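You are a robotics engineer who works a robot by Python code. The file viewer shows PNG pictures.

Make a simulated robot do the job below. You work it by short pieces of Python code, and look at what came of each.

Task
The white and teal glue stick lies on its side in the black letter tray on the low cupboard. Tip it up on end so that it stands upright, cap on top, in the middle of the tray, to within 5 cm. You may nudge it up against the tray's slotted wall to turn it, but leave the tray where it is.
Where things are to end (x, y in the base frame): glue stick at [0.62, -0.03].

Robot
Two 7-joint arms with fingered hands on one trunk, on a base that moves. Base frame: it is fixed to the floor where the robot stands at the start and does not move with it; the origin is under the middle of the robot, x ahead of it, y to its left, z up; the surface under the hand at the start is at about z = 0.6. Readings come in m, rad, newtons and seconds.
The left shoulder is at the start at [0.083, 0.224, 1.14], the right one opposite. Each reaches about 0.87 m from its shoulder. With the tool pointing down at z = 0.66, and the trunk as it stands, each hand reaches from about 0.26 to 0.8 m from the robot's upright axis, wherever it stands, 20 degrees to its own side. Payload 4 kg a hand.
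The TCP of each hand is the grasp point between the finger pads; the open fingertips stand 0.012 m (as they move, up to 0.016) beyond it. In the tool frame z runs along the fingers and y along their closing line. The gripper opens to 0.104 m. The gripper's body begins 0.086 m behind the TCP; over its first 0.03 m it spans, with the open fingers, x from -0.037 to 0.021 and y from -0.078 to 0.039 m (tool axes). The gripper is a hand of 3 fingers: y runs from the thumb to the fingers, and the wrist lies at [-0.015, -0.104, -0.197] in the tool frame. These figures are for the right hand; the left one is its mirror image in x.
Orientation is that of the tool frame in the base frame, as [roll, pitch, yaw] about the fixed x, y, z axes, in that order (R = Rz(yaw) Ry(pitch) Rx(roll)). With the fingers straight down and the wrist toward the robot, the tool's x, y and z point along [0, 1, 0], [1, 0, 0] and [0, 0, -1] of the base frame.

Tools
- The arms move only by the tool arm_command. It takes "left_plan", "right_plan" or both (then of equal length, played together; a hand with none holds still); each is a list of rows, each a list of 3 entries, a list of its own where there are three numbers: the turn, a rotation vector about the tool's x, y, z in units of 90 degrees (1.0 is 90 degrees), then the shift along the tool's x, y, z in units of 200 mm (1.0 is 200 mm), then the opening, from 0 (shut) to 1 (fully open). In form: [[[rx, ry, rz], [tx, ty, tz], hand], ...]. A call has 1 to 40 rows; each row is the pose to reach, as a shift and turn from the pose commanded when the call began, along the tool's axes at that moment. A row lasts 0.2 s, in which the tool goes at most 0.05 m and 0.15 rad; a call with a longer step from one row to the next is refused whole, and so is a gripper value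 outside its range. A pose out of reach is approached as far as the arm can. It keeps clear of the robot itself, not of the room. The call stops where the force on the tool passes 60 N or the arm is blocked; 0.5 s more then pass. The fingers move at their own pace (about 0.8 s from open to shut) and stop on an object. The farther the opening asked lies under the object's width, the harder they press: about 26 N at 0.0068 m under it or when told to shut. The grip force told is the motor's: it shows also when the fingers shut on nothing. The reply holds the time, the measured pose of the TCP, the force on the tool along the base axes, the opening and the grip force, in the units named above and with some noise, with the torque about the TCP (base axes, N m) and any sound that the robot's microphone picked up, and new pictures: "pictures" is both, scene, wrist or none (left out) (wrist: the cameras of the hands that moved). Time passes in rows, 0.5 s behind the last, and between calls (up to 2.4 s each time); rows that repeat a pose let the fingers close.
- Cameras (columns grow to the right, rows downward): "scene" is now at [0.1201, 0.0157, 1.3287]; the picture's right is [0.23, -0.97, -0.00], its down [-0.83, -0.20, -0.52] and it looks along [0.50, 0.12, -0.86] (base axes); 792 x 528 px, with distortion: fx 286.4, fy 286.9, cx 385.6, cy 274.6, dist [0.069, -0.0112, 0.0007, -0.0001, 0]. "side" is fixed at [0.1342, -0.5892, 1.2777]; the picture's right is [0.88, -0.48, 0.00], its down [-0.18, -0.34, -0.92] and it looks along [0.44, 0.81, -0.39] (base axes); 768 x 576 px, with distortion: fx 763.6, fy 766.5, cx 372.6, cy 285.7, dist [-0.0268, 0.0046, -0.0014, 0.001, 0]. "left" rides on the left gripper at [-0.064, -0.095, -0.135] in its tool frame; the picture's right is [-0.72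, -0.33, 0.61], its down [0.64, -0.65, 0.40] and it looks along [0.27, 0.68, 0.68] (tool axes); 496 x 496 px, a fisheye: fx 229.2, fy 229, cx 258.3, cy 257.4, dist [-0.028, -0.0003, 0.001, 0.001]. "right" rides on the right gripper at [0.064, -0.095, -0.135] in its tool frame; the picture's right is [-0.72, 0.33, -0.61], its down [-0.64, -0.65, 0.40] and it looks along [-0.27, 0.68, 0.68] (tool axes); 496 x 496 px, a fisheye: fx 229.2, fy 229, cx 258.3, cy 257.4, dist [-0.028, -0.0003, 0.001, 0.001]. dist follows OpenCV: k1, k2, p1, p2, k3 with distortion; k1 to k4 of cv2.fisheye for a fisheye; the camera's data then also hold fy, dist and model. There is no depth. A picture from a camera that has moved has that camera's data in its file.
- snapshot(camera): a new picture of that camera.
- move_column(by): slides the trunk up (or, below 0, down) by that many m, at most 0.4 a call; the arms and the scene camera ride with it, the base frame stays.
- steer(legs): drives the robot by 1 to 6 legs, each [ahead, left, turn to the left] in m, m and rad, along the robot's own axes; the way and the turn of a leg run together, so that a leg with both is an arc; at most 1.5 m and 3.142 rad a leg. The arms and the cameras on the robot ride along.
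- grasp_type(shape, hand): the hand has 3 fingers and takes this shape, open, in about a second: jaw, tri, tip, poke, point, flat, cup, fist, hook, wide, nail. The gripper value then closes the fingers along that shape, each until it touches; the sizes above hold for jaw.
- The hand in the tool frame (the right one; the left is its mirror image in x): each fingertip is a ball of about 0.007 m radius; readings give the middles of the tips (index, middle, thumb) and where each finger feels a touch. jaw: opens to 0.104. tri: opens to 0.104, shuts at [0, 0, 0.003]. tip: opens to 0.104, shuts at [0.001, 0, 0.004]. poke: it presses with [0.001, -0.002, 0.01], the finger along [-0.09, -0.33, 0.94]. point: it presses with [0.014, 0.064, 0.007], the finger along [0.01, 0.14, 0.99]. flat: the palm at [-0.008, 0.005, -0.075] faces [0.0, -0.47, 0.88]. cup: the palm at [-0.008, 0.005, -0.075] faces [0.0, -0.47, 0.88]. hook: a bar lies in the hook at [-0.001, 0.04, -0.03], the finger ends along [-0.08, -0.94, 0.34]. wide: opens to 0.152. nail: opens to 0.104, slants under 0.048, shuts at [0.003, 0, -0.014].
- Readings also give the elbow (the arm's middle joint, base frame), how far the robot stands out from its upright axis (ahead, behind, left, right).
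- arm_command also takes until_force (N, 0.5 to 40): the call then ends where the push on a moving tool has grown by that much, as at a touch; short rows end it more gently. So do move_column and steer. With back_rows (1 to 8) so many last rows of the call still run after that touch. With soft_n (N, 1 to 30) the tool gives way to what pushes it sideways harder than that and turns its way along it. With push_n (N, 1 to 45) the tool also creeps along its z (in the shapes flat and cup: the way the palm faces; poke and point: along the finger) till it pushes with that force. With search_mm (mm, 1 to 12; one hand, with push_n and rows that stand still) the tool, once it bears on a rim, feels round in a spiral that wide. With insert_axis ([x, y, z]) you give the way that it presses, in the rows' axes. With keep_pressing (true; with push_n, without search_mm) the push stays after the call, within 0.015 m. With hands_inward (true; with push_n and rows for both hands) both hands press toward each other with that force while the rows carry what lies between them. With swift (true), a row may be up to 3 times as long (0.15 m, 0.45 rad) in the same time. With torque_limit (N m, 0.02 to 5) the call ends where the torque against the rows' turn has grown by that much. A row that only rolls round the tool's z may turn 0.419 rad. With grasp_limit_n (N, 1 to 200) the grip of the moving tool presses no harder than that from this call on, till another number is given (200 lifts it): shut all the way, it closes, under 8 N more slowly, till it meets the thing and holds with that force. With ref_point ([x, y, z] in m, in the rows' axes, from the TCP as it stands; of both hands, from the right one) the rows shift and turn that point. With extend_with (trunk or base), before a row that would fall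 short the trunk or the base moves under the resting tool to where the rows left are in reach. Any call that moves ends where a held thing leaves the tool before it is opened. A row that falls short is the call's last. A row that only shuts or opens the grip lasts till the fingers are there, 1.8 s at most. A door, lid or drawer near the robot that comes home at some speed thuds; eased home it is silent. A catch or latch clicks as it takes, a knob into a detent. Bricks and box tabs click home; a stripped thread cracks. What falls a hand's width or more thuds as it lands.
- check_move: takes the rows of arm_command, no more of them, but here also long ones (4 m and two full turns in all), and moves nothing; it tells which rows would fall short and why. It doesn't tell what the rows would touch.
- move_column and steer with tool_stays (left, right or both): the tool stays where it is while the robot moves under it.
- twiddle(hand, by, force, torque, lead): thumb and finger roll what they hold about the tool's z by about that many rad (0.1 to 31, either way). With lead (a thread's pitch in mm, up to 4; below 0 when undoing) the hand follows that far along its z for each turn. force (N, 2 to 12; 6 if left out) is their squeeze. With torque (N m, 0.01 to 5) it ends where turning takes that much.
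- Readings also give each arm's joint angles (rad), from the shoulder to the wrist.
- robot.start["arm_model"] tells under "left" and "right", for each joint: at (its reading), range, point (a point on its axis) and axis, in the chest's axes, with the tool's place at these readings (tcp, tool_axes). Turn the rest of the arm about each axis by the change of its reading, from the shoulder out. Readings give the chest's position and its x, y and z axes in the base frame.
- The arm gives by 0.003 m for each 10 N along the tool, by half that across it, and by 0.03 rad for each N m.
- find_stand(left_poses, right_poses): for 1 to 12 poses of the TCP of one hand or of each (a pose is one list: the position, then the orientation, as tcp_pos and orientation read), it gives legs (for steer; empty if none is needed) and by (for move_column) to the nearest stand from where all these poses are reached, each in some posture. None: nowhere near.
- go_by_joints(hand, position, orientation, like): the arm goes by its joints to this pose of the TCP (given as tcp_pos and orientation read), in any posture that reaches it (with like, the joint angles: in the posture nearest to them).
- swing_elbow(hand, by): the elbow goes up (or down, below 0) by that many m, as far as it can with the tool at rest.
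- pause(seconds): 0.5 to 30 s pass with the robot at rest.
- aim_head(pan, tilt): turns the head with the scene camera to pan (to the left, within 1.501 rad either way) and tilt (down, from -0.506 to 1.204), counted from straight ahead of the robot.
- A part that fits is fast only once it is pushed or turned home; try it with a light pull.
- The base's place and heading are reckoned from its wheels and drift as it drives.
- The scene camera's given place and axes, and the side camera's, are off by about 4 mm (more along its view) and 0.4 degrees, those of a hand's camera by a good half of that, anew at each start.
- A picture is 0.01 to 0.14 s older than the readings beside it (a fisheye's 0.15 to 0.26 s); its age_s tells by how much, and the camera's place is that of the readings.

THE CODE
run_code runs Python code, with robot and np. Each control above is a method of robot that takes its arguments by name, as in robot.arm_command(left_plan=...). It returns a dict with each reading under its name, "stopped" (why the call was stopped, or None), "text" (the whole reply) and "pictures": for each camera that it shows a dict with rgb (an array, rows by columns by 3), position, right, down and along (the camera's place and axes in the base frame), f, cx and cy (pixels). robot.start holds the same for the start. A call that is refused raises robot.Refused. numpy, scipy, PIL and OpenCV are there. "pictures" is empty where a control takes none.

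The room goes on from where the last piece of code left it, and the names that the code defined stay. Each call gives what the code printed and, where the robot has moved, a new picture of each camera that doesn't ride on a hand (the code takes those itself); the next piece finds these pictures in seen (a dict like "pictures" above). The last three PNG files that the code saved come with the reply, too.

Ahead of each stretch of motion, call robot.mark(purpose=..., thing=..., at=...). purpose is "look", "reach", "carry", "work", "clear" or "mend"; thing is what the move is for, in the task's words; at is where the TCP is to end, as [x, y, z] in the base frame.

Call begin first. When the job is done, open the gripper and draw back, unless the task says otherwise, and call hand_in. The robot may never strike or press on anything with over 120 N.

Request:
begin()

```text
The code runs in /workdir/runs/start0.
time: 0.0
left_tcp_pos: [0.5462, 0.263, 1.0379]
left_orientation: [-3.139, 0.001, 1.572]
left_wrist_force: [-0.6, 0.4, -0.2]
left_torque: [-0.01, 0.01, 0.05]
left_width: 0.1038
left_gripper_force: 0.0
left_shape: jaw
left_fingertips: [[-0.0055, 0.0587, 0.0027], [0.0109, 0.0592, 0.0039], [-0.0003, -0.0589, 0.0018]]
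left_joint angles: [0.696, 0.717, 0.017, 2.091, 0.738, -2.011, 0.518]
left_elbow: [0.294, 0.4105, 0.9835]
right_tcp_pos: [0.5447, -0.2918, 1.0696]
right_orientation: [-3.141, 0.0, 1.57]
right_wrist_force: [0.9, 0.1, -0.4]
right_torque: [0.01, 0.02, -0.01]
right_width: 0.1036
right_gripper_force: 0.1
right_shape: jaw
right_fingertips: [[0.0056, 0.058, 0.0025], [-0.0105, 0.0588, 0.0037], [0.0003, -0.0581, 0.0023]]
right_joint angles: [0.733, 0.86, 0.044, 2.042, 0.888, -1.983, 0.531]
right_elbow: [0.286, -0.4406, 1.0178]
trunk travel left (down, up): [-0.55, 0.39]
robot x, y, heading: [-0.0022, -0.0025, 0.006]
stands out: [0.622, 0.304, 0.486, 0.52]
chest position: [0.003, -0.0001, 1.1332]
chest axes: [[1.0, 0.0, -0.0026], [0.0, 1.0, 0.0001], [0.0026, -0.0001, 1.0]]
head pan, tilt: [0.234, 1.026]
at 0 s; pictures: scene, side
```

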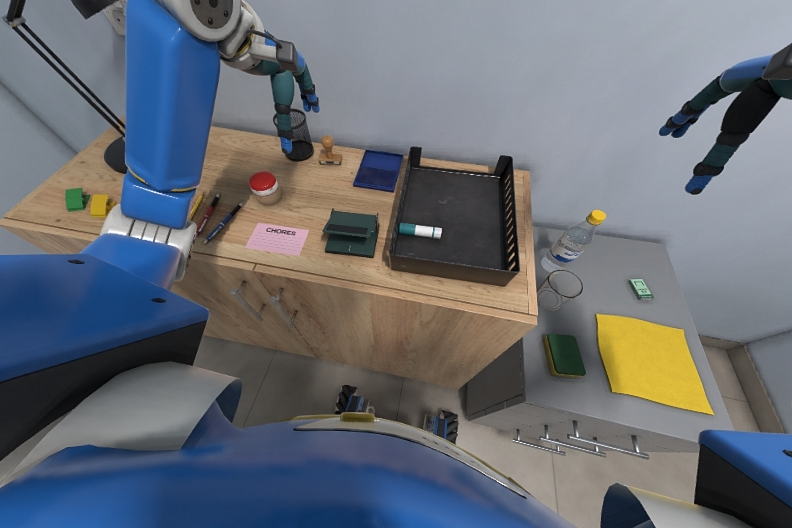

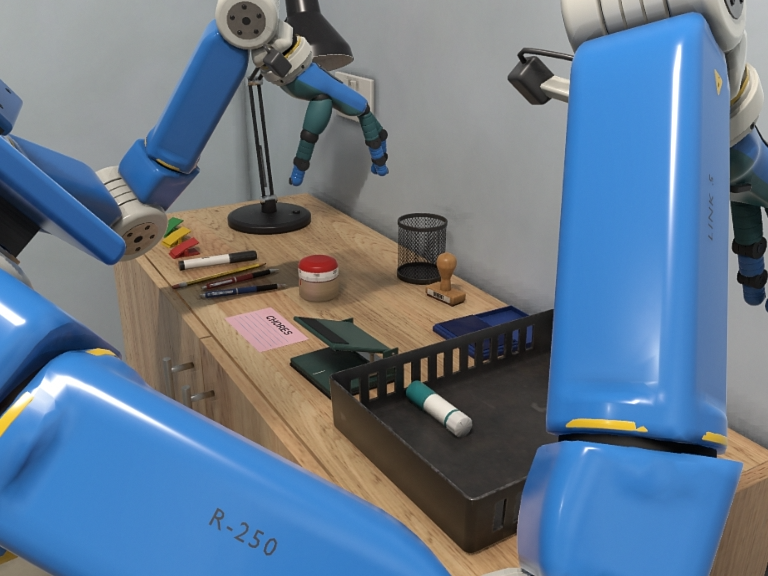

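```python
import cv2, json
from PIL import Image
print(robot.start.keys())
for k,v in robot.start['pictures'].items():
    print(k,{a:(b if a!='rgb' else b.shape) for a,b in v.items()})
print(robot.start['arm_model'])
def crop(p,x0,y0,x1,y1,s,name):
    im=Image.fromarray(p['rgb'][y0:y1,x0:x1]).resize(((x1-x0)*s,(y1-y0)*s),Image.BICUBIC); im.save(name)
P=robot.start['pictures']
crop(P['scene'],370,130,550,300,6,'a.png')
crop(P['side'],320,300,580,560,4,'b.png')
```

```text
dict_keys(['stopped', 'text', 'time', 'left_tcp_pos', 'left_orientation', 'left_wrist_force', 'left_torque', 'left_width', 'left_gripper_force', 'left_shape', 'left_fingertips', 'left_joint angles', 'left_elbow', 'right_tcp_pos', 'right_orientation', 'right_wrist_force', 'right_torque', 'right_width', 'right_gripper_force', 'right_shape', 'right_fingertips', 'right_joint angles', 'right_elbow', 'trunk travel left (down, up)', 'robot x, y, heading', 'stands out', 'chest position', 'chest axes', 'head pan, tilt', 'pictures', 'arm_model'])
scene {'position': array([0.1201, 0.0157, 1.3287]), 'right': array([ 2.325e-01, -9.726e-01, -7.000e-04]), 'down': array([-0.8335, -0.1988, -0.5156]), 'along': array([ 0.5013,  0.1205, -0.8569]), 'f': 286.4, 'cx': 385.6, 'cy': 274.6, 'fy': 286.9, 'dist': array([ 0.069 , -0.0112,  0.0007, -0.0001,  0.    ]), 'model': 'radial', 'age_s': 0.048, 'rgb': (528, 792, 3)}
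right {'position': array([ 0.45  , -0.2289,  1.2047]), 'right': array([ 0.3291, -0.7182,  0.613 ]), 'down': array([-0.6533, -0.6419, -0.4014]), 'along': array([ 0.6818, -0.2683, -0.6805]), 'f': 229.2, 'cx': 258.3, 'cy': 257.4, 'fy': 229.0, 'dist': array([-0.028 , -0.0003,  0.001 ,  0.001 ]), 'model': 'fisheye', 'age_s': 0.177, 'rgb': (496, 496, 3)}
left {'position': array([0.4523, 0.1987, 1.1735]), 'right': array([-0.3274, -0.7199, -0.612 ]), 'down': array([-0.654 ,  0.6401, -0.4031]), 'along': array([ 0.682 ,  0.2682, -0.6804]), 'f': 229.2, 'cx': 258.3, 'cy': 257.4, 'fy': 229.0, 'dist': array([-0.028 , -0.0003,  0.001 ,  0.001 ]), 'model': 'fisheye', 'age_s': 0.174, 'rgb': (496, 496, 3)}
side {'position': array([ 0.1342, -0.5892,  1.2777]), 'right': array([ 0.879 , -0.4767,  0.    ]), 'down': array([-0.1846, -0.3404, -0.922 ]), 'along': array([ 0.4395,  0.8105, -0.3872]), 'f': 763.6, 'cx': 372.6, 'cy': 285.7, 'fy': 766.5, 'dist': array([-0.0268,  0.0046, -0.0014,  0.001 ,  0.    ]), 'model': 'radial', 'age_s': 0.106, 'rgb': (576, 768, 3)}
{'left': {'at': [0.69674, 0.71785, 0.0178, 2.09038, 0.73845, -2.01079, 0.51784], 'range': [[-1.15192, 2.96706], [-0.40143, 2.56563], [-2.56563, 2.56563], [0.03491, 2.51327], [-2.86234, 2.86234], [-2.00713, 2.00713], [-3.00197, 3.00197]], 'point': [[0.0671, 0.1552, 0.001], [0.0804, 0.2237, 0.0056], [0.1368, 0.2808, -0.047], [0.2913, 0.4088, -0.1511], [0.3557, 0.3758, -0.0726], [0.4358, 0.2784, 0.1047], [0.4691, 0.2784, 0.0609]], 'axis': [[0.0008, -0.9554, -0.2954], [0.7653, -0.1896, 0.6151], [-0.5879, -0.5947, 0.5483], [0.2754, -0.7845, -0.5556], [-0.3682, 0.4478, -0.8148], [-0.3941, -0.8689, -0.2994], [-0.605, 0.0001, 0.7962]], 'slides': [False, False, False, False, False, False, False], 'tcp': [0.541, 0.2633, -0.0921], 'tool_axes': [[0.0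, 1.0, -0.0001], [1.0, 0.0, 0.004], [0.004, -0.0001, -1.0]]}, 'right': {'at': [0.73391, 0.8601, 0.04346, 2.04186, 0.88925, -1.98252, 0.5311], 'range': [[-1.15192, 2.96706], [-0.40143, 2.56563], [-2.56563, 2.56563], [0.03491, 2.51327], [-2.86234, 2.86234], [-2.00713, 2.00713], [-3.00197, 3.00197]], 'point': [[0.0671, -0.1548, 0.0011], [0.0809, -0.2233, 0.0062], [0.1355, -0.2898, -0.0363], [0.2846, -0.4402, -0.1153], [0.3494, -0.4089, -0.0365], [0.4337, -0.3079, 0.1368], [0.467, -0.3079, 0.0929]], 'axis': [[-0.0008, -0.9553, 0.2957], [-0.741, -0.198, -0.6417], [0.5685, -0.6935, -0.4425], [-0.3893, -0.7006, 0.5979], [0.3877, 0.4642, 0.7964], [0.4036, -0.8622, 0.3061], [0.6044, 0.0, -0.7967]], 'slides': [False, False, False, False, False, False, False], 'tcp': [0.5388, -0.2928, -0.0601], 'tool_axes': [[0.0, 1.0, 0.0], [1.0, 0.0, 0.0032], [0.0032, 0.0, -1.0]]}}
at 0 s; pictures: a.png, b.png
```

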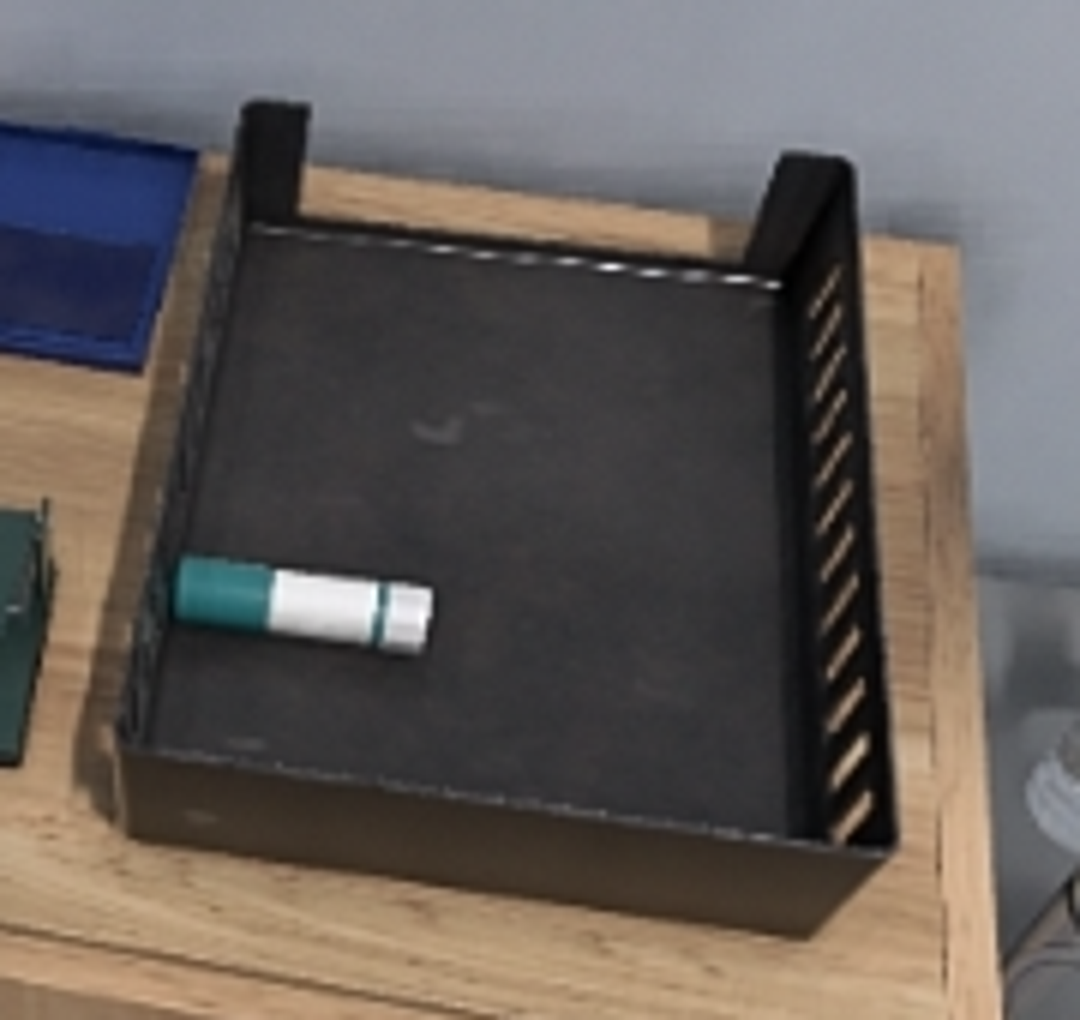

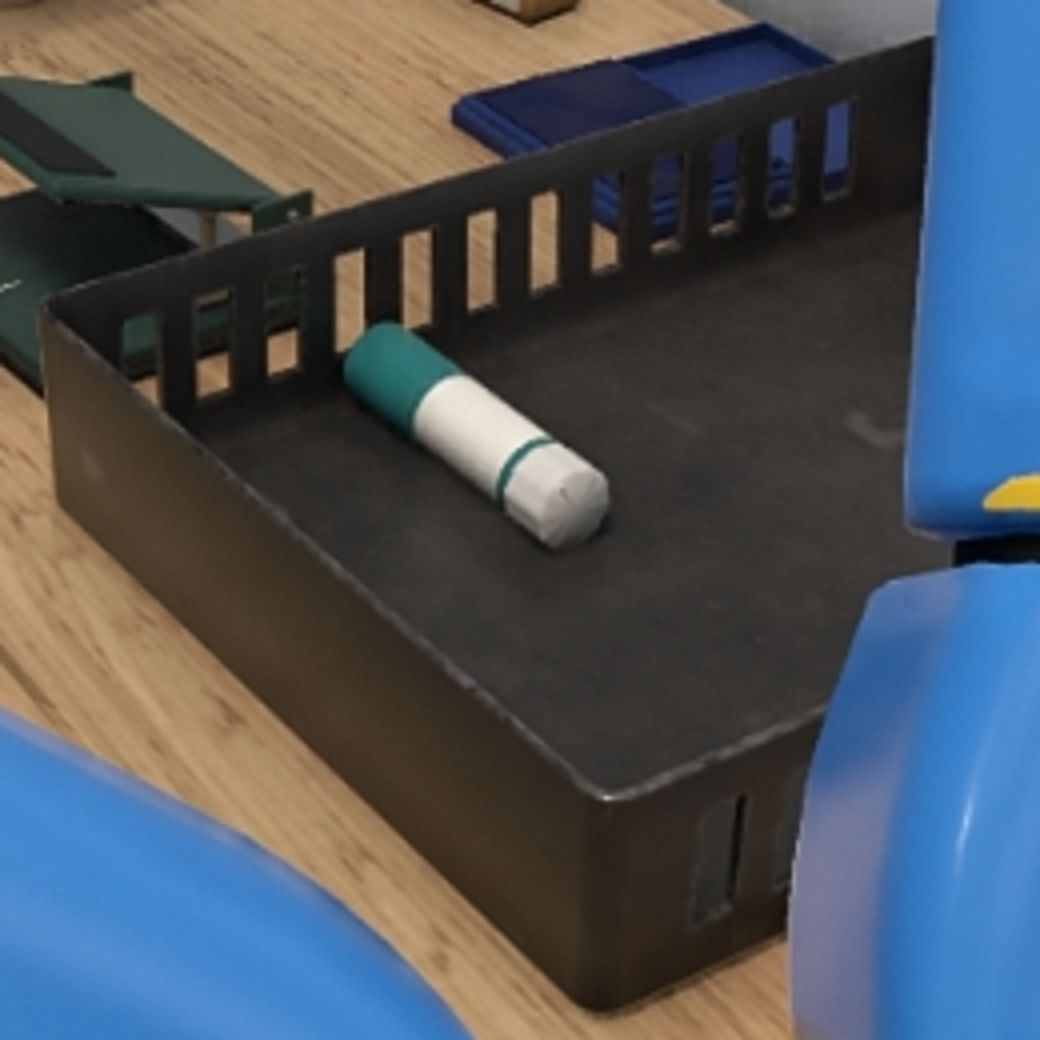

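```python
def ray(p,u,v):
    K=np.array([[p['f'],0,p['cx']],[0,p['fy'],p['cy']],[0,0,1.]])
    pt=np.array([[[u,v]]],float)
    if p['model']=='fisheye': n=cv2.fisheye.undistortPoints(pt,K,np.array(p['dist'],float))[0,0]
    else: n=cv2.undistortPoints(pt,K,np.array(p['dist'],float))[0,0]
    d=n[0]*np.array(p['right'])+n[1]*np.array(p['down'])+np.array(p['along'])
    return np.array(p['position']),d/np.linalg.norm(d)
def proj(p,X):
    X=np.atleast_2d(X)-np.array(p['position'])
    c=np.stack([X@p['right'],X@p['down'],X@p['along']],1)
    K=np.array([[p['f'],0,p['cx']],[0,p['fy'],p['cy']],[0,0,1.]])
    if p['model']=='fisheye': return cv2.fisheye.projectPoints(c[None],np.zeros(3),np.zeros(3),K,np.array(p['dist'],float))[0][0]
    return cv2.projectPoints(c,np.zeros(3),np.zeros(3),K,np.array(p['dist'],float))[0][:,0]
def tri(*rs):
    A=np.zeros((3,3));b=np.zeros(3)
    for o,d in rs:
        M=np.eye(3)-np.outer(d,d);A+=M;b+=M@o
    X=np.linalg.solve(A,b)
    return X.round(4),[round(float(np.linalg.norm(np.cross(X-o,d))),4) for o,d in rs]
def onz(r,z):
    o,d=r; return (o+d*(z-o[2])/d[2]).round(4)
sc=lambda x,y: ray(P['scene'],370+(x+.5)/6-.5,130+(y+.5)/6-.5)
sd=lambda x,y: ray(P['side'],320+(x+.5)/4-.5,300+(y+.5)/4-.5)
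print('near left top',tri(sc(120,743),sd(47,303)))
print('near right top',tri(sc(893,850),sd(605,798)))
print('near left bottom',tri(sc(130,835),sd(58,500)))
print('near right bottom',tri(sc(808,938),sd(600,1010)))
print('knob end',tri(sc(430,621),sd(577,508)))
print('cap end',tri(sc(174,590),sd(375,357)))
print('cap border',tri(sc(272,601),sd(445,407)))
Image.fromarray(P['left']['rgb']).resize((992,992),Image.BICUBIC).save('a.png')
Image.fromarray(P['right']['rgb']).resize((992,992),Image.BICUBIC).save('b.png')
```

```text
near left top (array([0.4472, 0.0858, 0.8574]), [0.0011, 0.0011])
near right top (array([ 0.4616, -0.1626,  0.8572]), [0.0004, 0.0004])
near left bottom (array([0.4486, 0.082 , 0.7962]), [0.0004, 0.0004])
near right bottom (array([ 0.4656, -0.1588,  0.7933]), [0.001, 0.001])
knob end (array([ 0.5619, -0.0102,  0.8105]), [0.0004, 0.0004])
cap end (array([0.5571, 0.089 , 0.8079]), [0.0008, 0.0008])
cap border (array([0.5575, 0.0505, 0.8113]), [0.0006, 0.0006])
at 0 s; pictures: a.png, b.png
```

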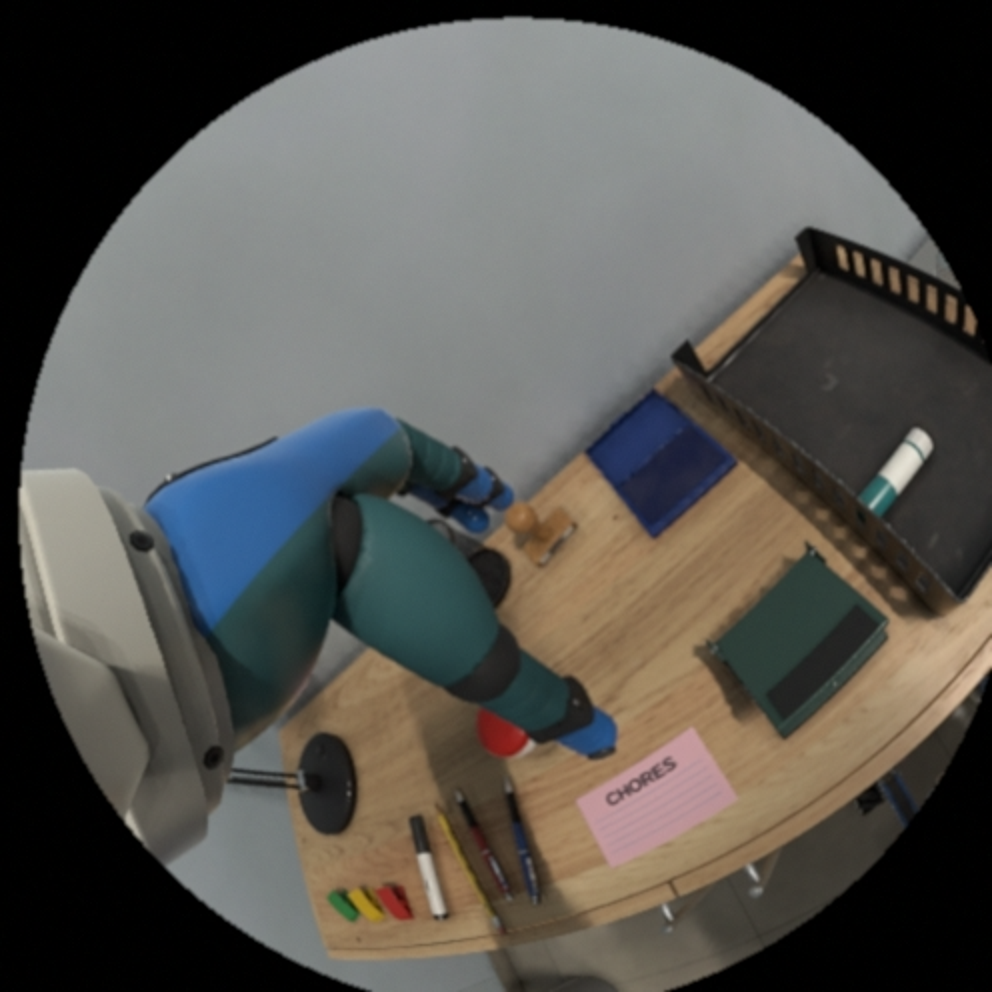

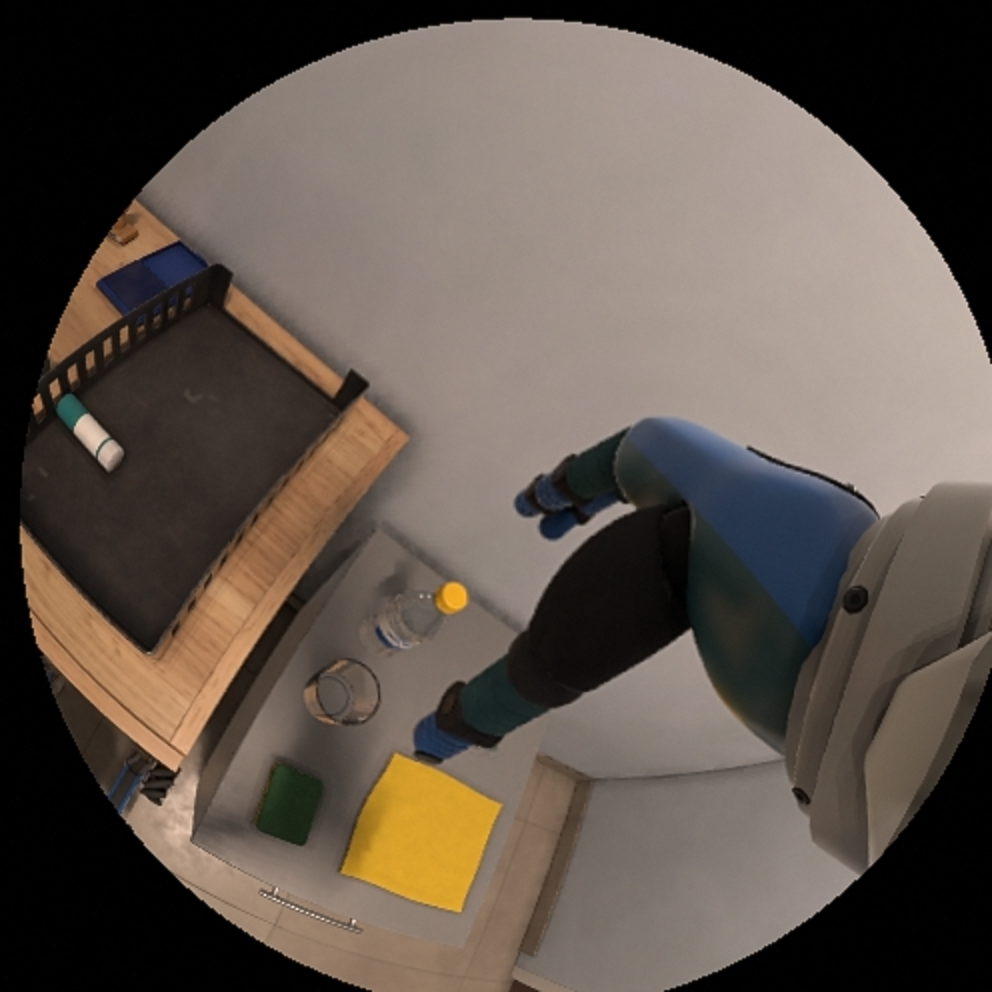

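```python
print('far left top',onz(sc(245,103),0.857),'far right top',onz(sc(853,160),0.857))
print('floor far L',onz(sc(250,230),0.797),'floor far R',onz(sc(783,287),0.797))
print('left wall top (side)',onz(sd(930,38),0.857),onz(sd(400,192),0.857))
print('right wall top (side)',onz(sd(825,710),0.857))
crop(P['scene'],310,190,460,280,7,'a.png')
crop(P['side'],270,290,490,450,5,'b.png')
crop(P['side'],180,0,420,220,5,'c.png')
```

```text
far left top [0.785  0.1091 0.857 ] far right top [ 0.802 -0.143  0.857]
floor far L [0.7811 0.1014 0.797 ] floor far R [ 0.7954 -0.136   0.797 ]
left wall top (side) [0.7829 0.1073 0.857 ] [0.5704 0.0975 0.857 ]
right wall top (side) [ 0.5221 -0.161   0.857 ]
at 0 s; pictures: a.png, b.png, c.png
```

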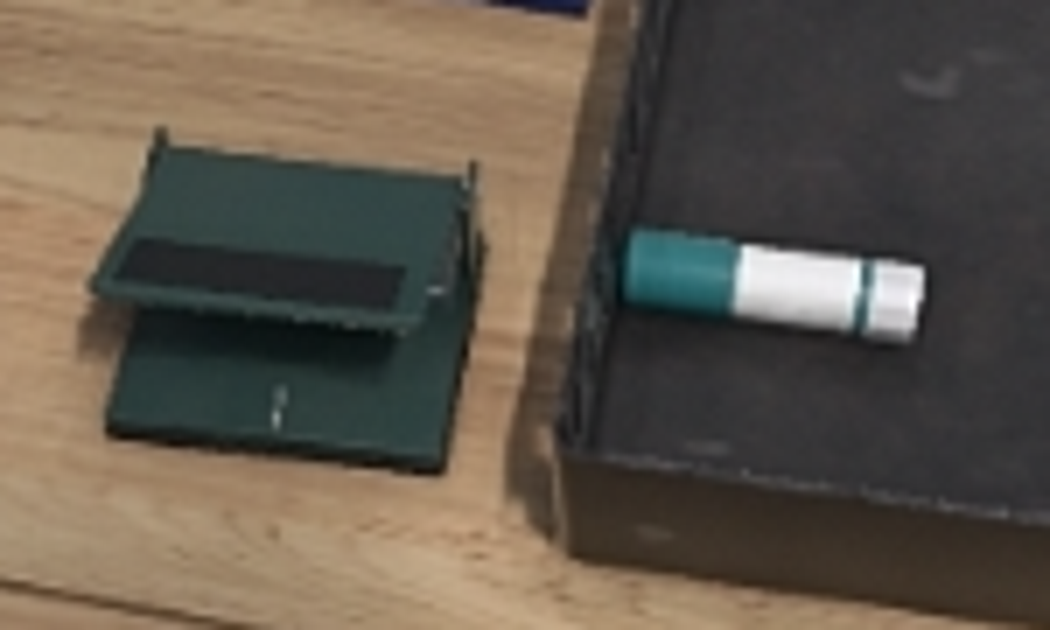

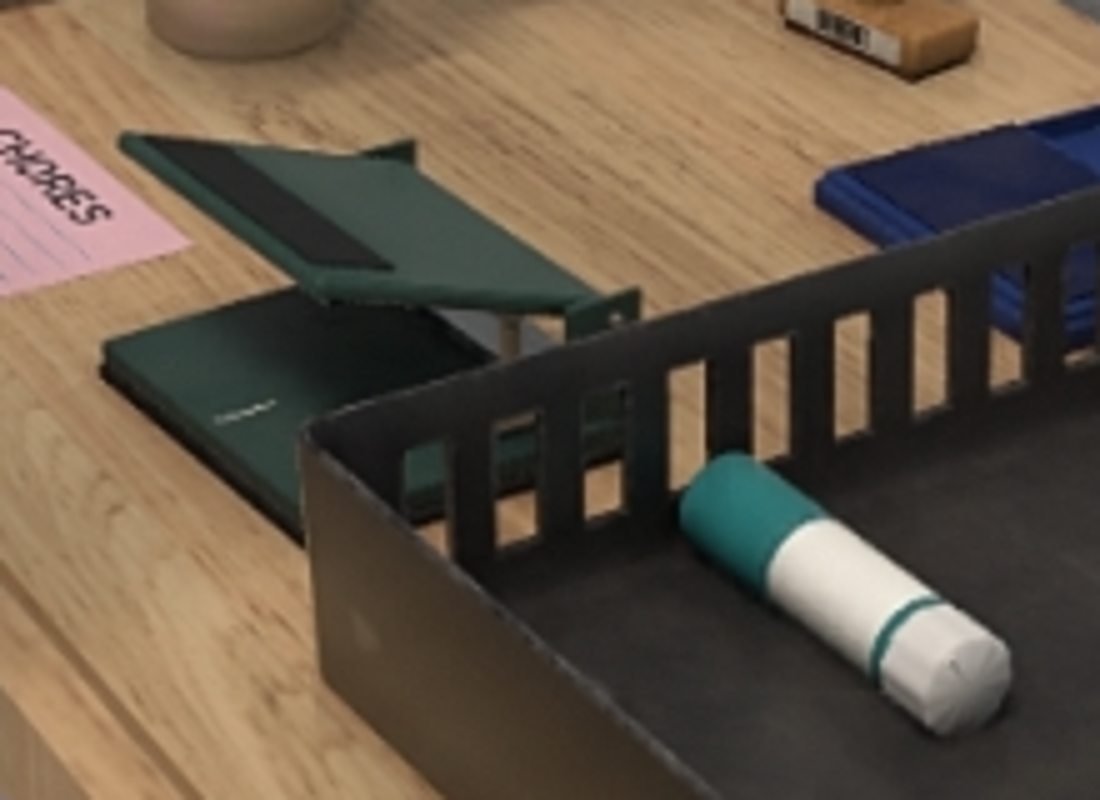

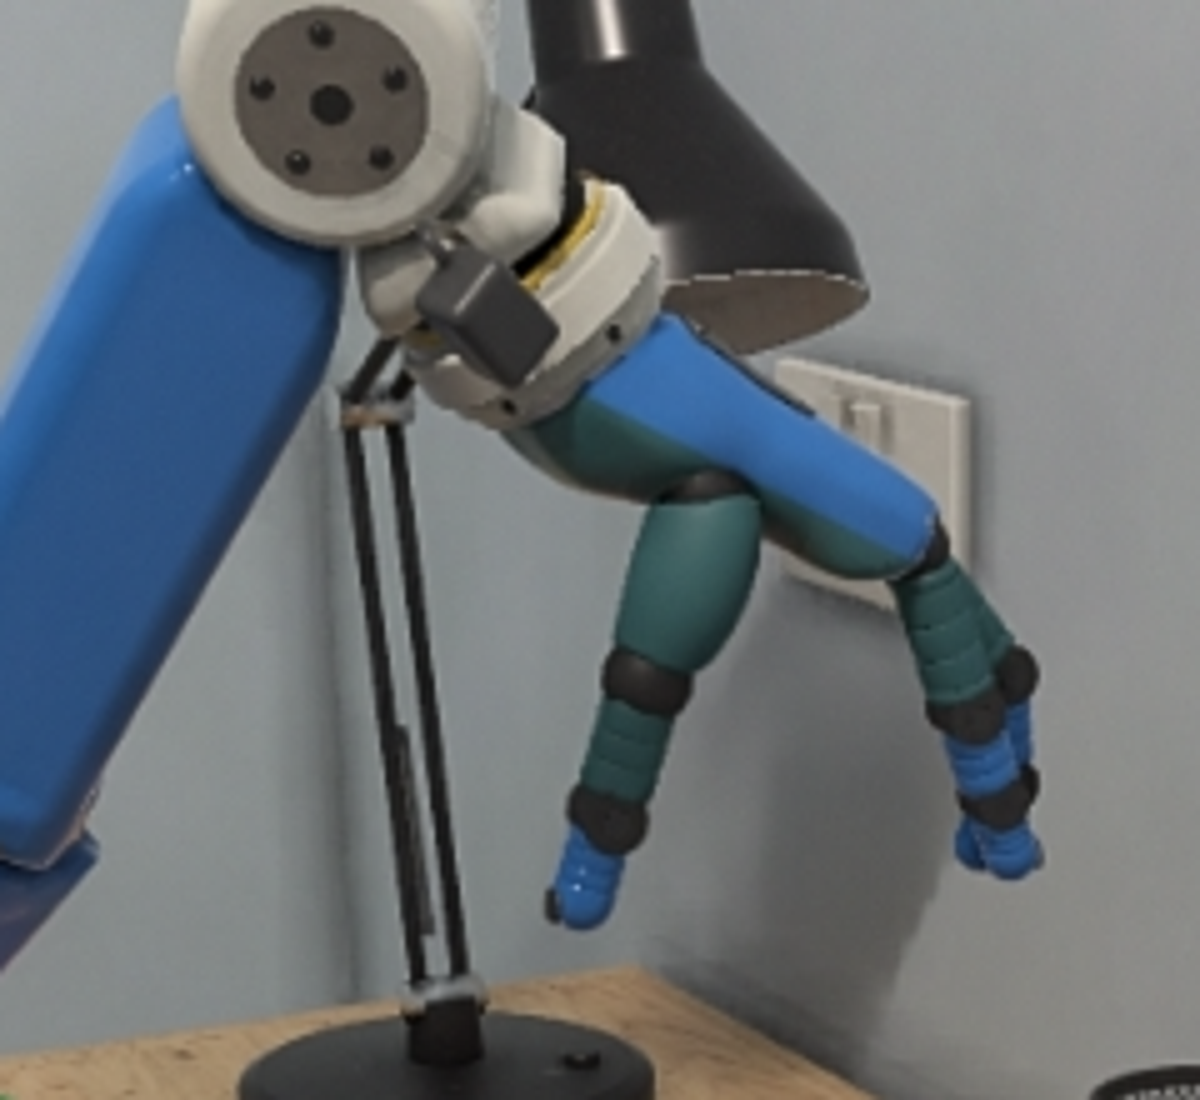

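```python
from scipy.spatial.transform import Rotation as Ro, Slerp
from scipy.optimize import least_squares
sc2=lambda x,y: ray(P['scene'],310+(x+.5)/7-.5,190+(y+.5)/7-.5)
sd2=lambda x,y: ray(P['side'],270+(x+.5)/5-.5,290+(y+.5)/5-.5)
print('lever near right',tri(sc2(412,322),sd2(322,275)))
print('lever near left',tri(sc2(92,287),sd2(122,135)))
print('hinge right',tri(sc2(473,162),sd2(638,290)))
print('base near left',tri(sc2(108,435),sd2(103,378)))
AM=robot.start['arm_model']['right']
def fk(q,chest=np.array([0.003,0,1.1332])):
    T=np.eye(4);pts=[];axs=[]
    for i in range(7):
        a=np.array(AM['axis'][i]);p=np.array(AM['point'][i])
        pts.append(T[:3,:3]@p+T[:3,3]+chest);axs.append(T[:3,:3]@a)
        R=Ro.from_rotvec(a/np.linalg.norm(a)*(q[i]-AM['at'][i])).as_matrix()
        M=np.eye(4);M[:3,:3]=R;M[:3,3]=p-R@p;T=T@M
    return T[:3,:3]@np.array(AM['tcp'])+T[:3,3]+chest, T[:3,:3]@np.array(AM['tool_axes']).T, np.array(pts),np.array(axs)
lo,hi=np.array(AM['range']).T
def ik(p,R,q0,chest=np.array([0.003,0,1.1332]),w=0.003):
    def f(q):
        pp,RR,_,_=fk(q,chest)
        return np.r_[pp-p,0.3*Ro.from_matrix(RR@R.T).as_rotvec(),w*(q-q0)]
    r=least_squares(f,np.clip(q0,lo+1e-3,hi-1e-3),bounds=(lo,hi));return r.x,np.linalg.norm(r.fun[:6])
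Rdown=np.array([[0,1,0],[1,0,0],[0,0,-1.]]).T
Rz=lambda d:Ro.from_euler('z',d,degrees=True).as_matrix()
Rx=lambda d:Ro.from_euler('x',d,degrees=True).as_matrix()
yawS=3.0
knob=np.array([0.5619,-0.0102,0.8105]);ax=Rz(yawS)@np.array([0,1,0.])
def poses(a,s,psi):
    Rg=Rz(yawS)@Rx(-a)@Rdown
    pg=knob+ax*s+[0,0,0.003]
    Rf=Rz(psi-90)@Rx(90-a)@Rdown
    pf=np.array([0.62,-0.03,0.797+s])
    return pg,Rg,pf,Rf
def path(p0,R0,p1,R1,n):
    sl=Slerp([0,1],Ro.from_matrix([R0,R1]))
    return [(p0+(p1-p0)*t,sl(t).as_matrix()) for t in np.linspace(0,1,n+1)[1:]]
q0=np.array(robot.start['right_joint angles']);p0,R0,_,_=fk(q0)
np.set_printoptions(precision=4,suppress=True,linewidth=160)
for dz in (0,0.1):
  ch=np.array([0.003,0,1.1332+dz])
  for psi in (90,70,50):
    pg,Rg,pf,Rf=poses(28,0.04,psi)
    q=q0.copy()
    for p,R in path(p0+[0,0,dz],R0,pg,Rg,8): q,e=ik(p,R,q,ch)
    _,_,pts,_=fk(q,ch)
    if psi==90: print('grasp',dz,q,e,'elbow',pts[3],'wrist',pts[5],'cam',pg+Rg@[0.064,-0.095,-0.135])
    for p,R in path(pg,Rg,pf,Rf,8): q,e=ik(p,R,q,ch)
    _,_,pts,_=fk(q,ch);print(' final',psi,q,round(e,4),'elbow',pts[3],'wrist',pts[5])
```

```text
lever near right (array([0.4753, 0.137 , 0.8655]), [0.0012, 0.0012])
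lever near left (array([0.4654, 0.2325, 0.865 ]), [0.0007, 0.0007])
hinge right (array([0.5651, 0.1422, 0.8372]), [0.0008, 0.0008])
base near left (array([0.4604, 0.2397, 0.7934]), [0.0, 0.0])
grasp 0 [ 0.9471  0.1394 -1.0402  1.4924  0.0999 -1.8707  0.9024] 1.5760774177269538e-05 elbow [ 0.3493 -0.1992  0.9584] wrist [0.4513 0.1034 0.9947] cam [0.4587 0.1445 0.9027]
 final 90 [ 0.3644  0.373  -0.2986  1.5944  1.1042 -0.7732  0.5989] 0.0 elbow [ 0.2189 -0.3237  0.8646] wrist [ 0.5155 -0.2112  0.9163]
 final 70 [ 0.264   0.3546 -0.4061  1.7935  0.3905 -0.6821  1.3233] 0.0 elbow [ 0.1864 -0.3193  0.8486] wrist [ 0.4598 -0.1646  0.9163]
 final 50 [ 0.2263  0.2488 -0.5136  1.8647 -0.2644 -0.8765  1.8856] 0.0 elbow [ 0.1725 -0.2851  0.8347] wrist [ 0.4235 -0.1017  0.9163]
grasp 0.1 [ 0.8099  0.068  -1.0917  1.283  -0.0373 -1.6576  0.9486] 2.4056372565960424e-05 elbow [ 0.3163 -0.1871  1.0201] wrist [0.4513 0.1034 0.9947] cam [0.4587 0.1445 0.9027]
 final 90 [ 0.3687  0.3895 -0.4553  1.3213  1.4208 -0.5401  0.2467] 0.0001 elbow [ 0.2187 -0.3246  0.9648] wrist [ 0.5155 -0.2112  0.9163]
 final 70 [ 0.2621  0.3872 -0.5567  1.5314  0.3247 -0.3674  1.4148] 0.0 elbow [ 0.1838 -0.3256  0.9497] wrist [ 0.4598 -0.1646  0.9163]
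 final 50 [ 0.1532  0.186  -0.5201  1.5996 -0.457  -0.5929  2.0217] 0.0 elbow [ 0.148  -0.2671  0.9248] wrist [ 0.4235 -0.1017  0.9163]
at 0 s; pictures: none, as the robot has not moved
```

```python
def pose(r): return np.array(r['right_tcp_pos'],float),Ro.from_euler('xyz',r['right_orientation']).as_matrix()
def rows(pc,Rc,L):
    return [[(Ro.from_matrix(Rc.T@R).as_rotvec()/(np.pi/2)).tolist(),(Rc.T@(p-pc)/0.2).tolist(),float(o)] for p,R,o in L]
def steps(pc,Rc,L):
    ps=[pc]+[l[0] for l in L];Rs=[Rc]+[l[1] for l in L]
    return max(np.linalg.norm(b-a) for a,b in zip(ps,ps[1:])),max(Ro.from_matrix(a.T@b).magnitude() for a,b in zip(Rs,Rs[1:]))
ss=lambda t:(lambda u:u*u*(3-2*u))(np.clip(t,0,1))
def bez(C,t):
    C=[np.array(c,float) for c in C]
    while len(C)>1: C=[a+(b-a)*t for a,b in zip(C,C[1:])]
    return C[0]
def slerp(Ra,Rb,t): return Slerp([0,1],Ro.from_matrix([Ra,Rb]))(float(np.clip(t,0,1))).as_matrix()
A=30;S=0.041
Rg=Rz(yawS)@Rx(-A)@Rdown
cg=knob+ax*S; cg[2]=0.8105
pg=cg-0.004*Rg[:,2]
ppre=pg+[0,-0.004,0.05]
pc,Rc=pose(robot.start)
n=16;L1=[]
for i in range(1,n+1):
    t=ss(i/n)
    L1.append((bez([pc,pc+[0.005,0.12,-0.05],ppre+[0,-0.04,0.07],ppre],t),slerp(Rc,Rg,t),1-(1-0.6)*ss(i/n*1.2)))
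print(steps(pc,Rc,L1),pg,ppre)
Rf=Rz(58-90)@Rx(90-A)@Rdown
pf=np.array([0.62,-0.03,0.797+S])-0.004*Rf[:,2]
chk=L1+[(pg,Rg,0.6),(pg+[0,-0.02,0.05],Rg,0.6)]+[(p,R,0.6) for p,R in path(pg+[0,-0.02,0.05],Rg,pf+[0,0,0.05],Rf,8)]+[(pf,Rf,0.6)]
r=robot.check_move(right_plan=rows(pc,Rc,chk));print(r['text'])
```

```text
(np.float64(0.040008246447357475), 0.04907846391058143) [0.5596 0.0327 0.814 ] [0.5596 0.0287 0.864 ]
every row is in reach
right fingertips at the last pose, as now bent (base frame): [[0.669, -0.06, 0.846], [0.665, -0.067, 0.831], [0.567, -0.001, 0.841]]
at 0 s; pictures: scene, side
```

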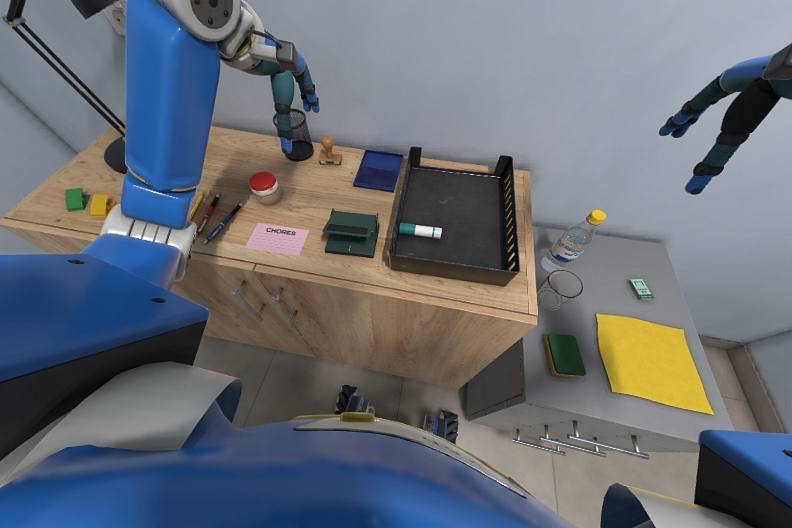

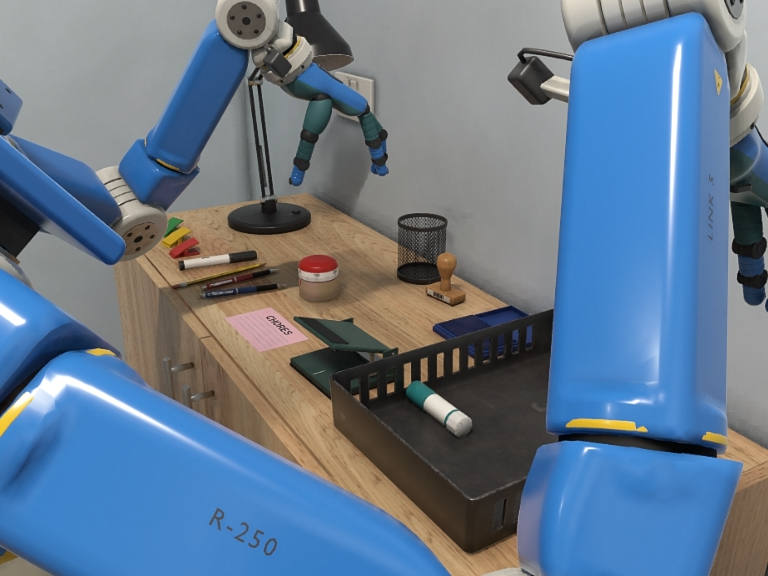

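```python
robot.mark(purpose="reach",thing="glue stick",at=pg.tolist())
r1=robot.arm_command(right_plan=rows(pc,Rc,L1),pictures="wrist")
print(r1['text'])
pc,Rc=L1[-1][0],L1[-1][1]
W1=r1['pictures']['right']
Image.fromarray(W1['rgb']).resize((992,992),Image.BICUBIC).save('a.png')
```

```text
time: 4.6
left_tcp_pos: [0.5463, 0.2645, 1.0391]
left_orientation: [-3.139, 0.001, 1.572]
left_wrist_force: [0.0, 0.6, -1.9]
left_torque: [-0.01, 0.0, 0.03]
left_width: 0.1038
left_gripper_force: 0.1
left_shape: jaw
left_fingertips: [[-0.0055, 0.0587, 0.0027], [0.0109, 0.0592, 0.0039], [-0.0003, -0.0589, 0.0018]]
left_joint angles: [0.705, 0.719, 0.019, 2.089, 0.742, -2.018, 0.52]
left_elbow: [0.2958, 0.4098, 0.982]
right_tcp_pos: [0.5572, 0.0253, 0.8648]
right_orientation: [-3.141, 0.524, 1.623]
right_wrist_force: [0.0, 0.7, 0.6]
right_torque: [0.03, 0.02, 0.0]
right_width: 0.0636
right_gripper_force: 0.2
right_shape: jaw
right_fingertips: [[0.0069, 0.0384, 0.0032], [-0.0106, 0.0372, 0.004], [0.0004, -0.0392, 0.003]]
right_joint angles: [1.351, 0.305, -1.351, 1.587, 0.634, -1.859, 1.223]
right_elbow: [0.4039, -0.2139, 1.0789]
right joints allow a turn about the tool's z of: [1.222, -2.443]
trunk travel left (down, up): [-0.55, 0.39]
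robot x, y, heading: [-0.0022, -0.0025, 0.006]
stands out: [0.626, 0.304, 0.487, 0.307]
chest position: [0.0034, 0.0012, 1.131]
chest axes: [[1.0, 0.0, -0.0028], [0.0, 1.0, -0.0013], [0.0028, 0.0013, 1.0]]
head pan, tilt: [0.234, 1.026]
at 5 s; pictures: scene, side, a.png
```

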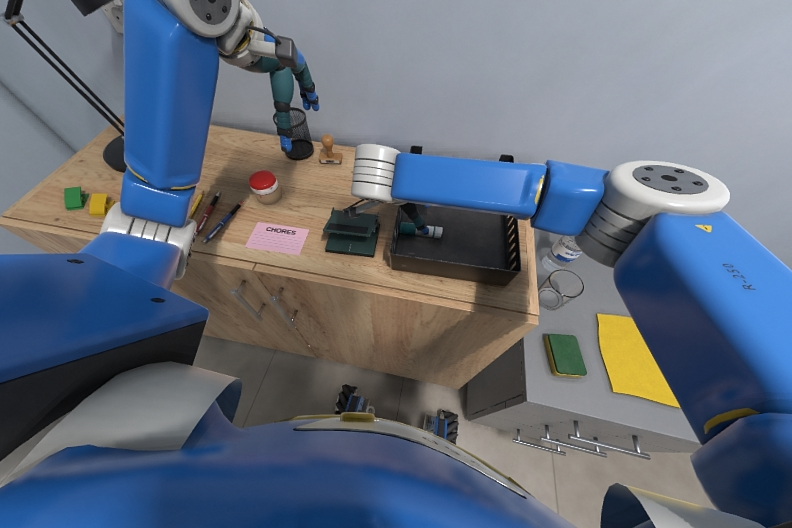

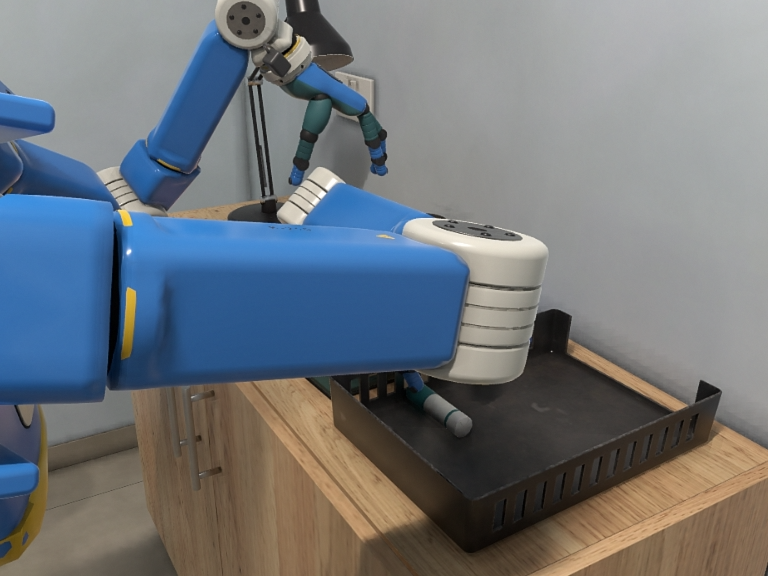

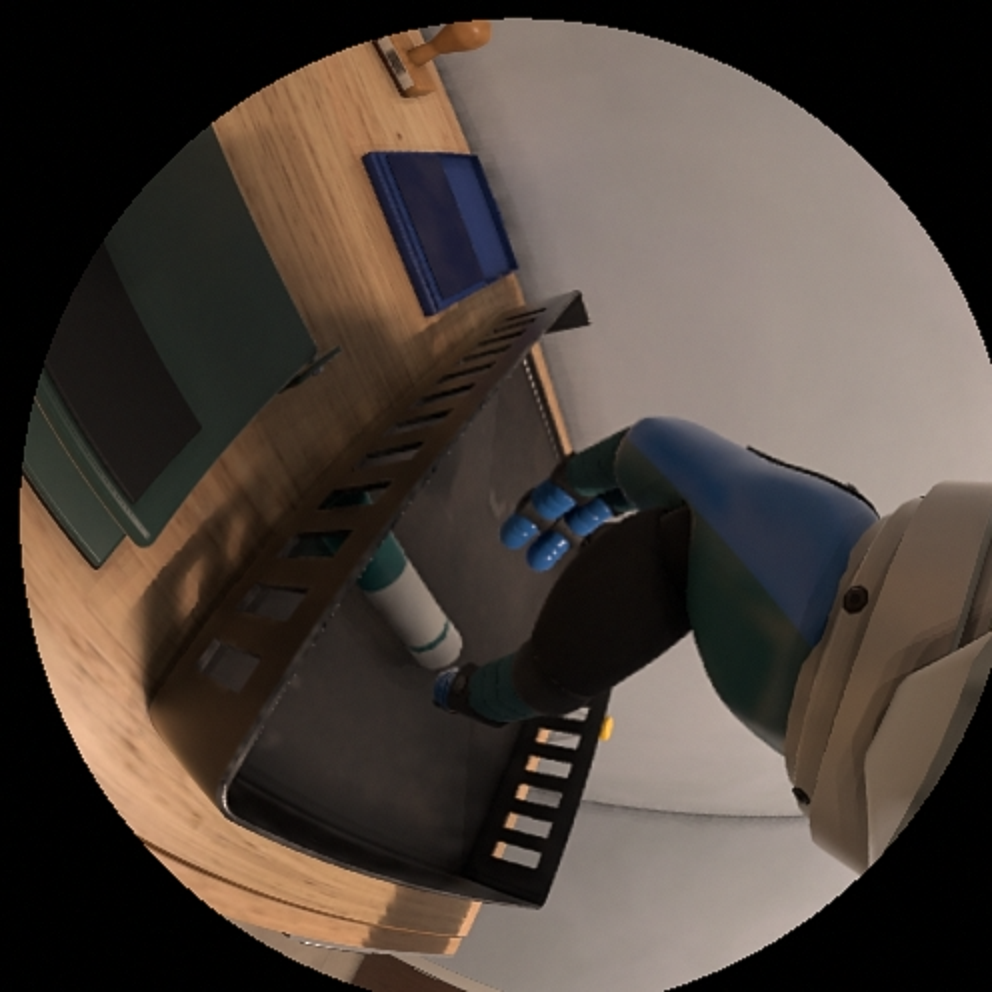

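```python
s1=robot.snapshot(camera='right');print(s1['text'])
W1=s1['pictures']['right']
def circ(c,a,r,n=24):
    a=a/np.linalg.norm(a);u=np.cross(a,[0.3,0.5,0.8]);u/=np.linalg.norm(u);v=np.cross(a,u)
    return np.array([c+r*(np.cos(t)*u+np.sin(t)*v) for t in np.linspace(0,2*np.pi,n+1)])
def overlay(p,box,s,curves,name,gain=1.0):
    x0,y0,x1,y1=box
    im=np.array(Image.fromarray(p['rgb'][y0:y1,x0:x1]).resize(((x1-x0)*s,(y1-y0)*s),Image.BICUBIC))
    im=(255*(im/255.)**(1/gain)).astype(np.uint8)
    for C,col in curves:
        uv=(proj(p,C)-[x0,y0]+.5)*s-.5
        cv2.polylines(im,[np.round(uv*16).astype(np.int32)],False,col,1,cv2.LINE_AA,4)
    Image.fromarray(im).save(name)
def stickc(k,a,r=0.0135,L=0.1): return [(circ(k+a*d,a,r),(255,255,0)) for d in (0,0.061,L)]
def tipsc(rd,p):
    pp,R=pose(rd);return [(circ(pp+R@np.array(t),pp+R@np.array(t)-p['position'],0.007),(255,0,0)) for t in rd['right_fingertips']]
NL=np.array([0.4472,0.0858,0.857]);FL=np.array([0.785,0.1091,0.857]);NR=np.array([0.4616,-0.1626,0.857]);FR=np.array([0.802,-0.143,0.857])
line=lambda a,b:(np.linspace(a,b,30),(0,255,0))
walls=[line(NL,FL),line(NL,NR),line(NR,FR)]
rd=s1 if 'right_tcp_pos' in s1 else r1
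overlay(W1,(100,200,320,420),5,stickc(knob,ax)+tipsc(rd,W1)+walls,'a.png',1.4)
overlay(P['side'],(390,360,490,450),10,stickc(knob,ax),'b.png')
overlay(P['scene'],(390,210,450,250),16,stickc(knob,ax),'c.png')
```

```text
taken
at 5 s; pictures: a.png, b.png, c.png
```

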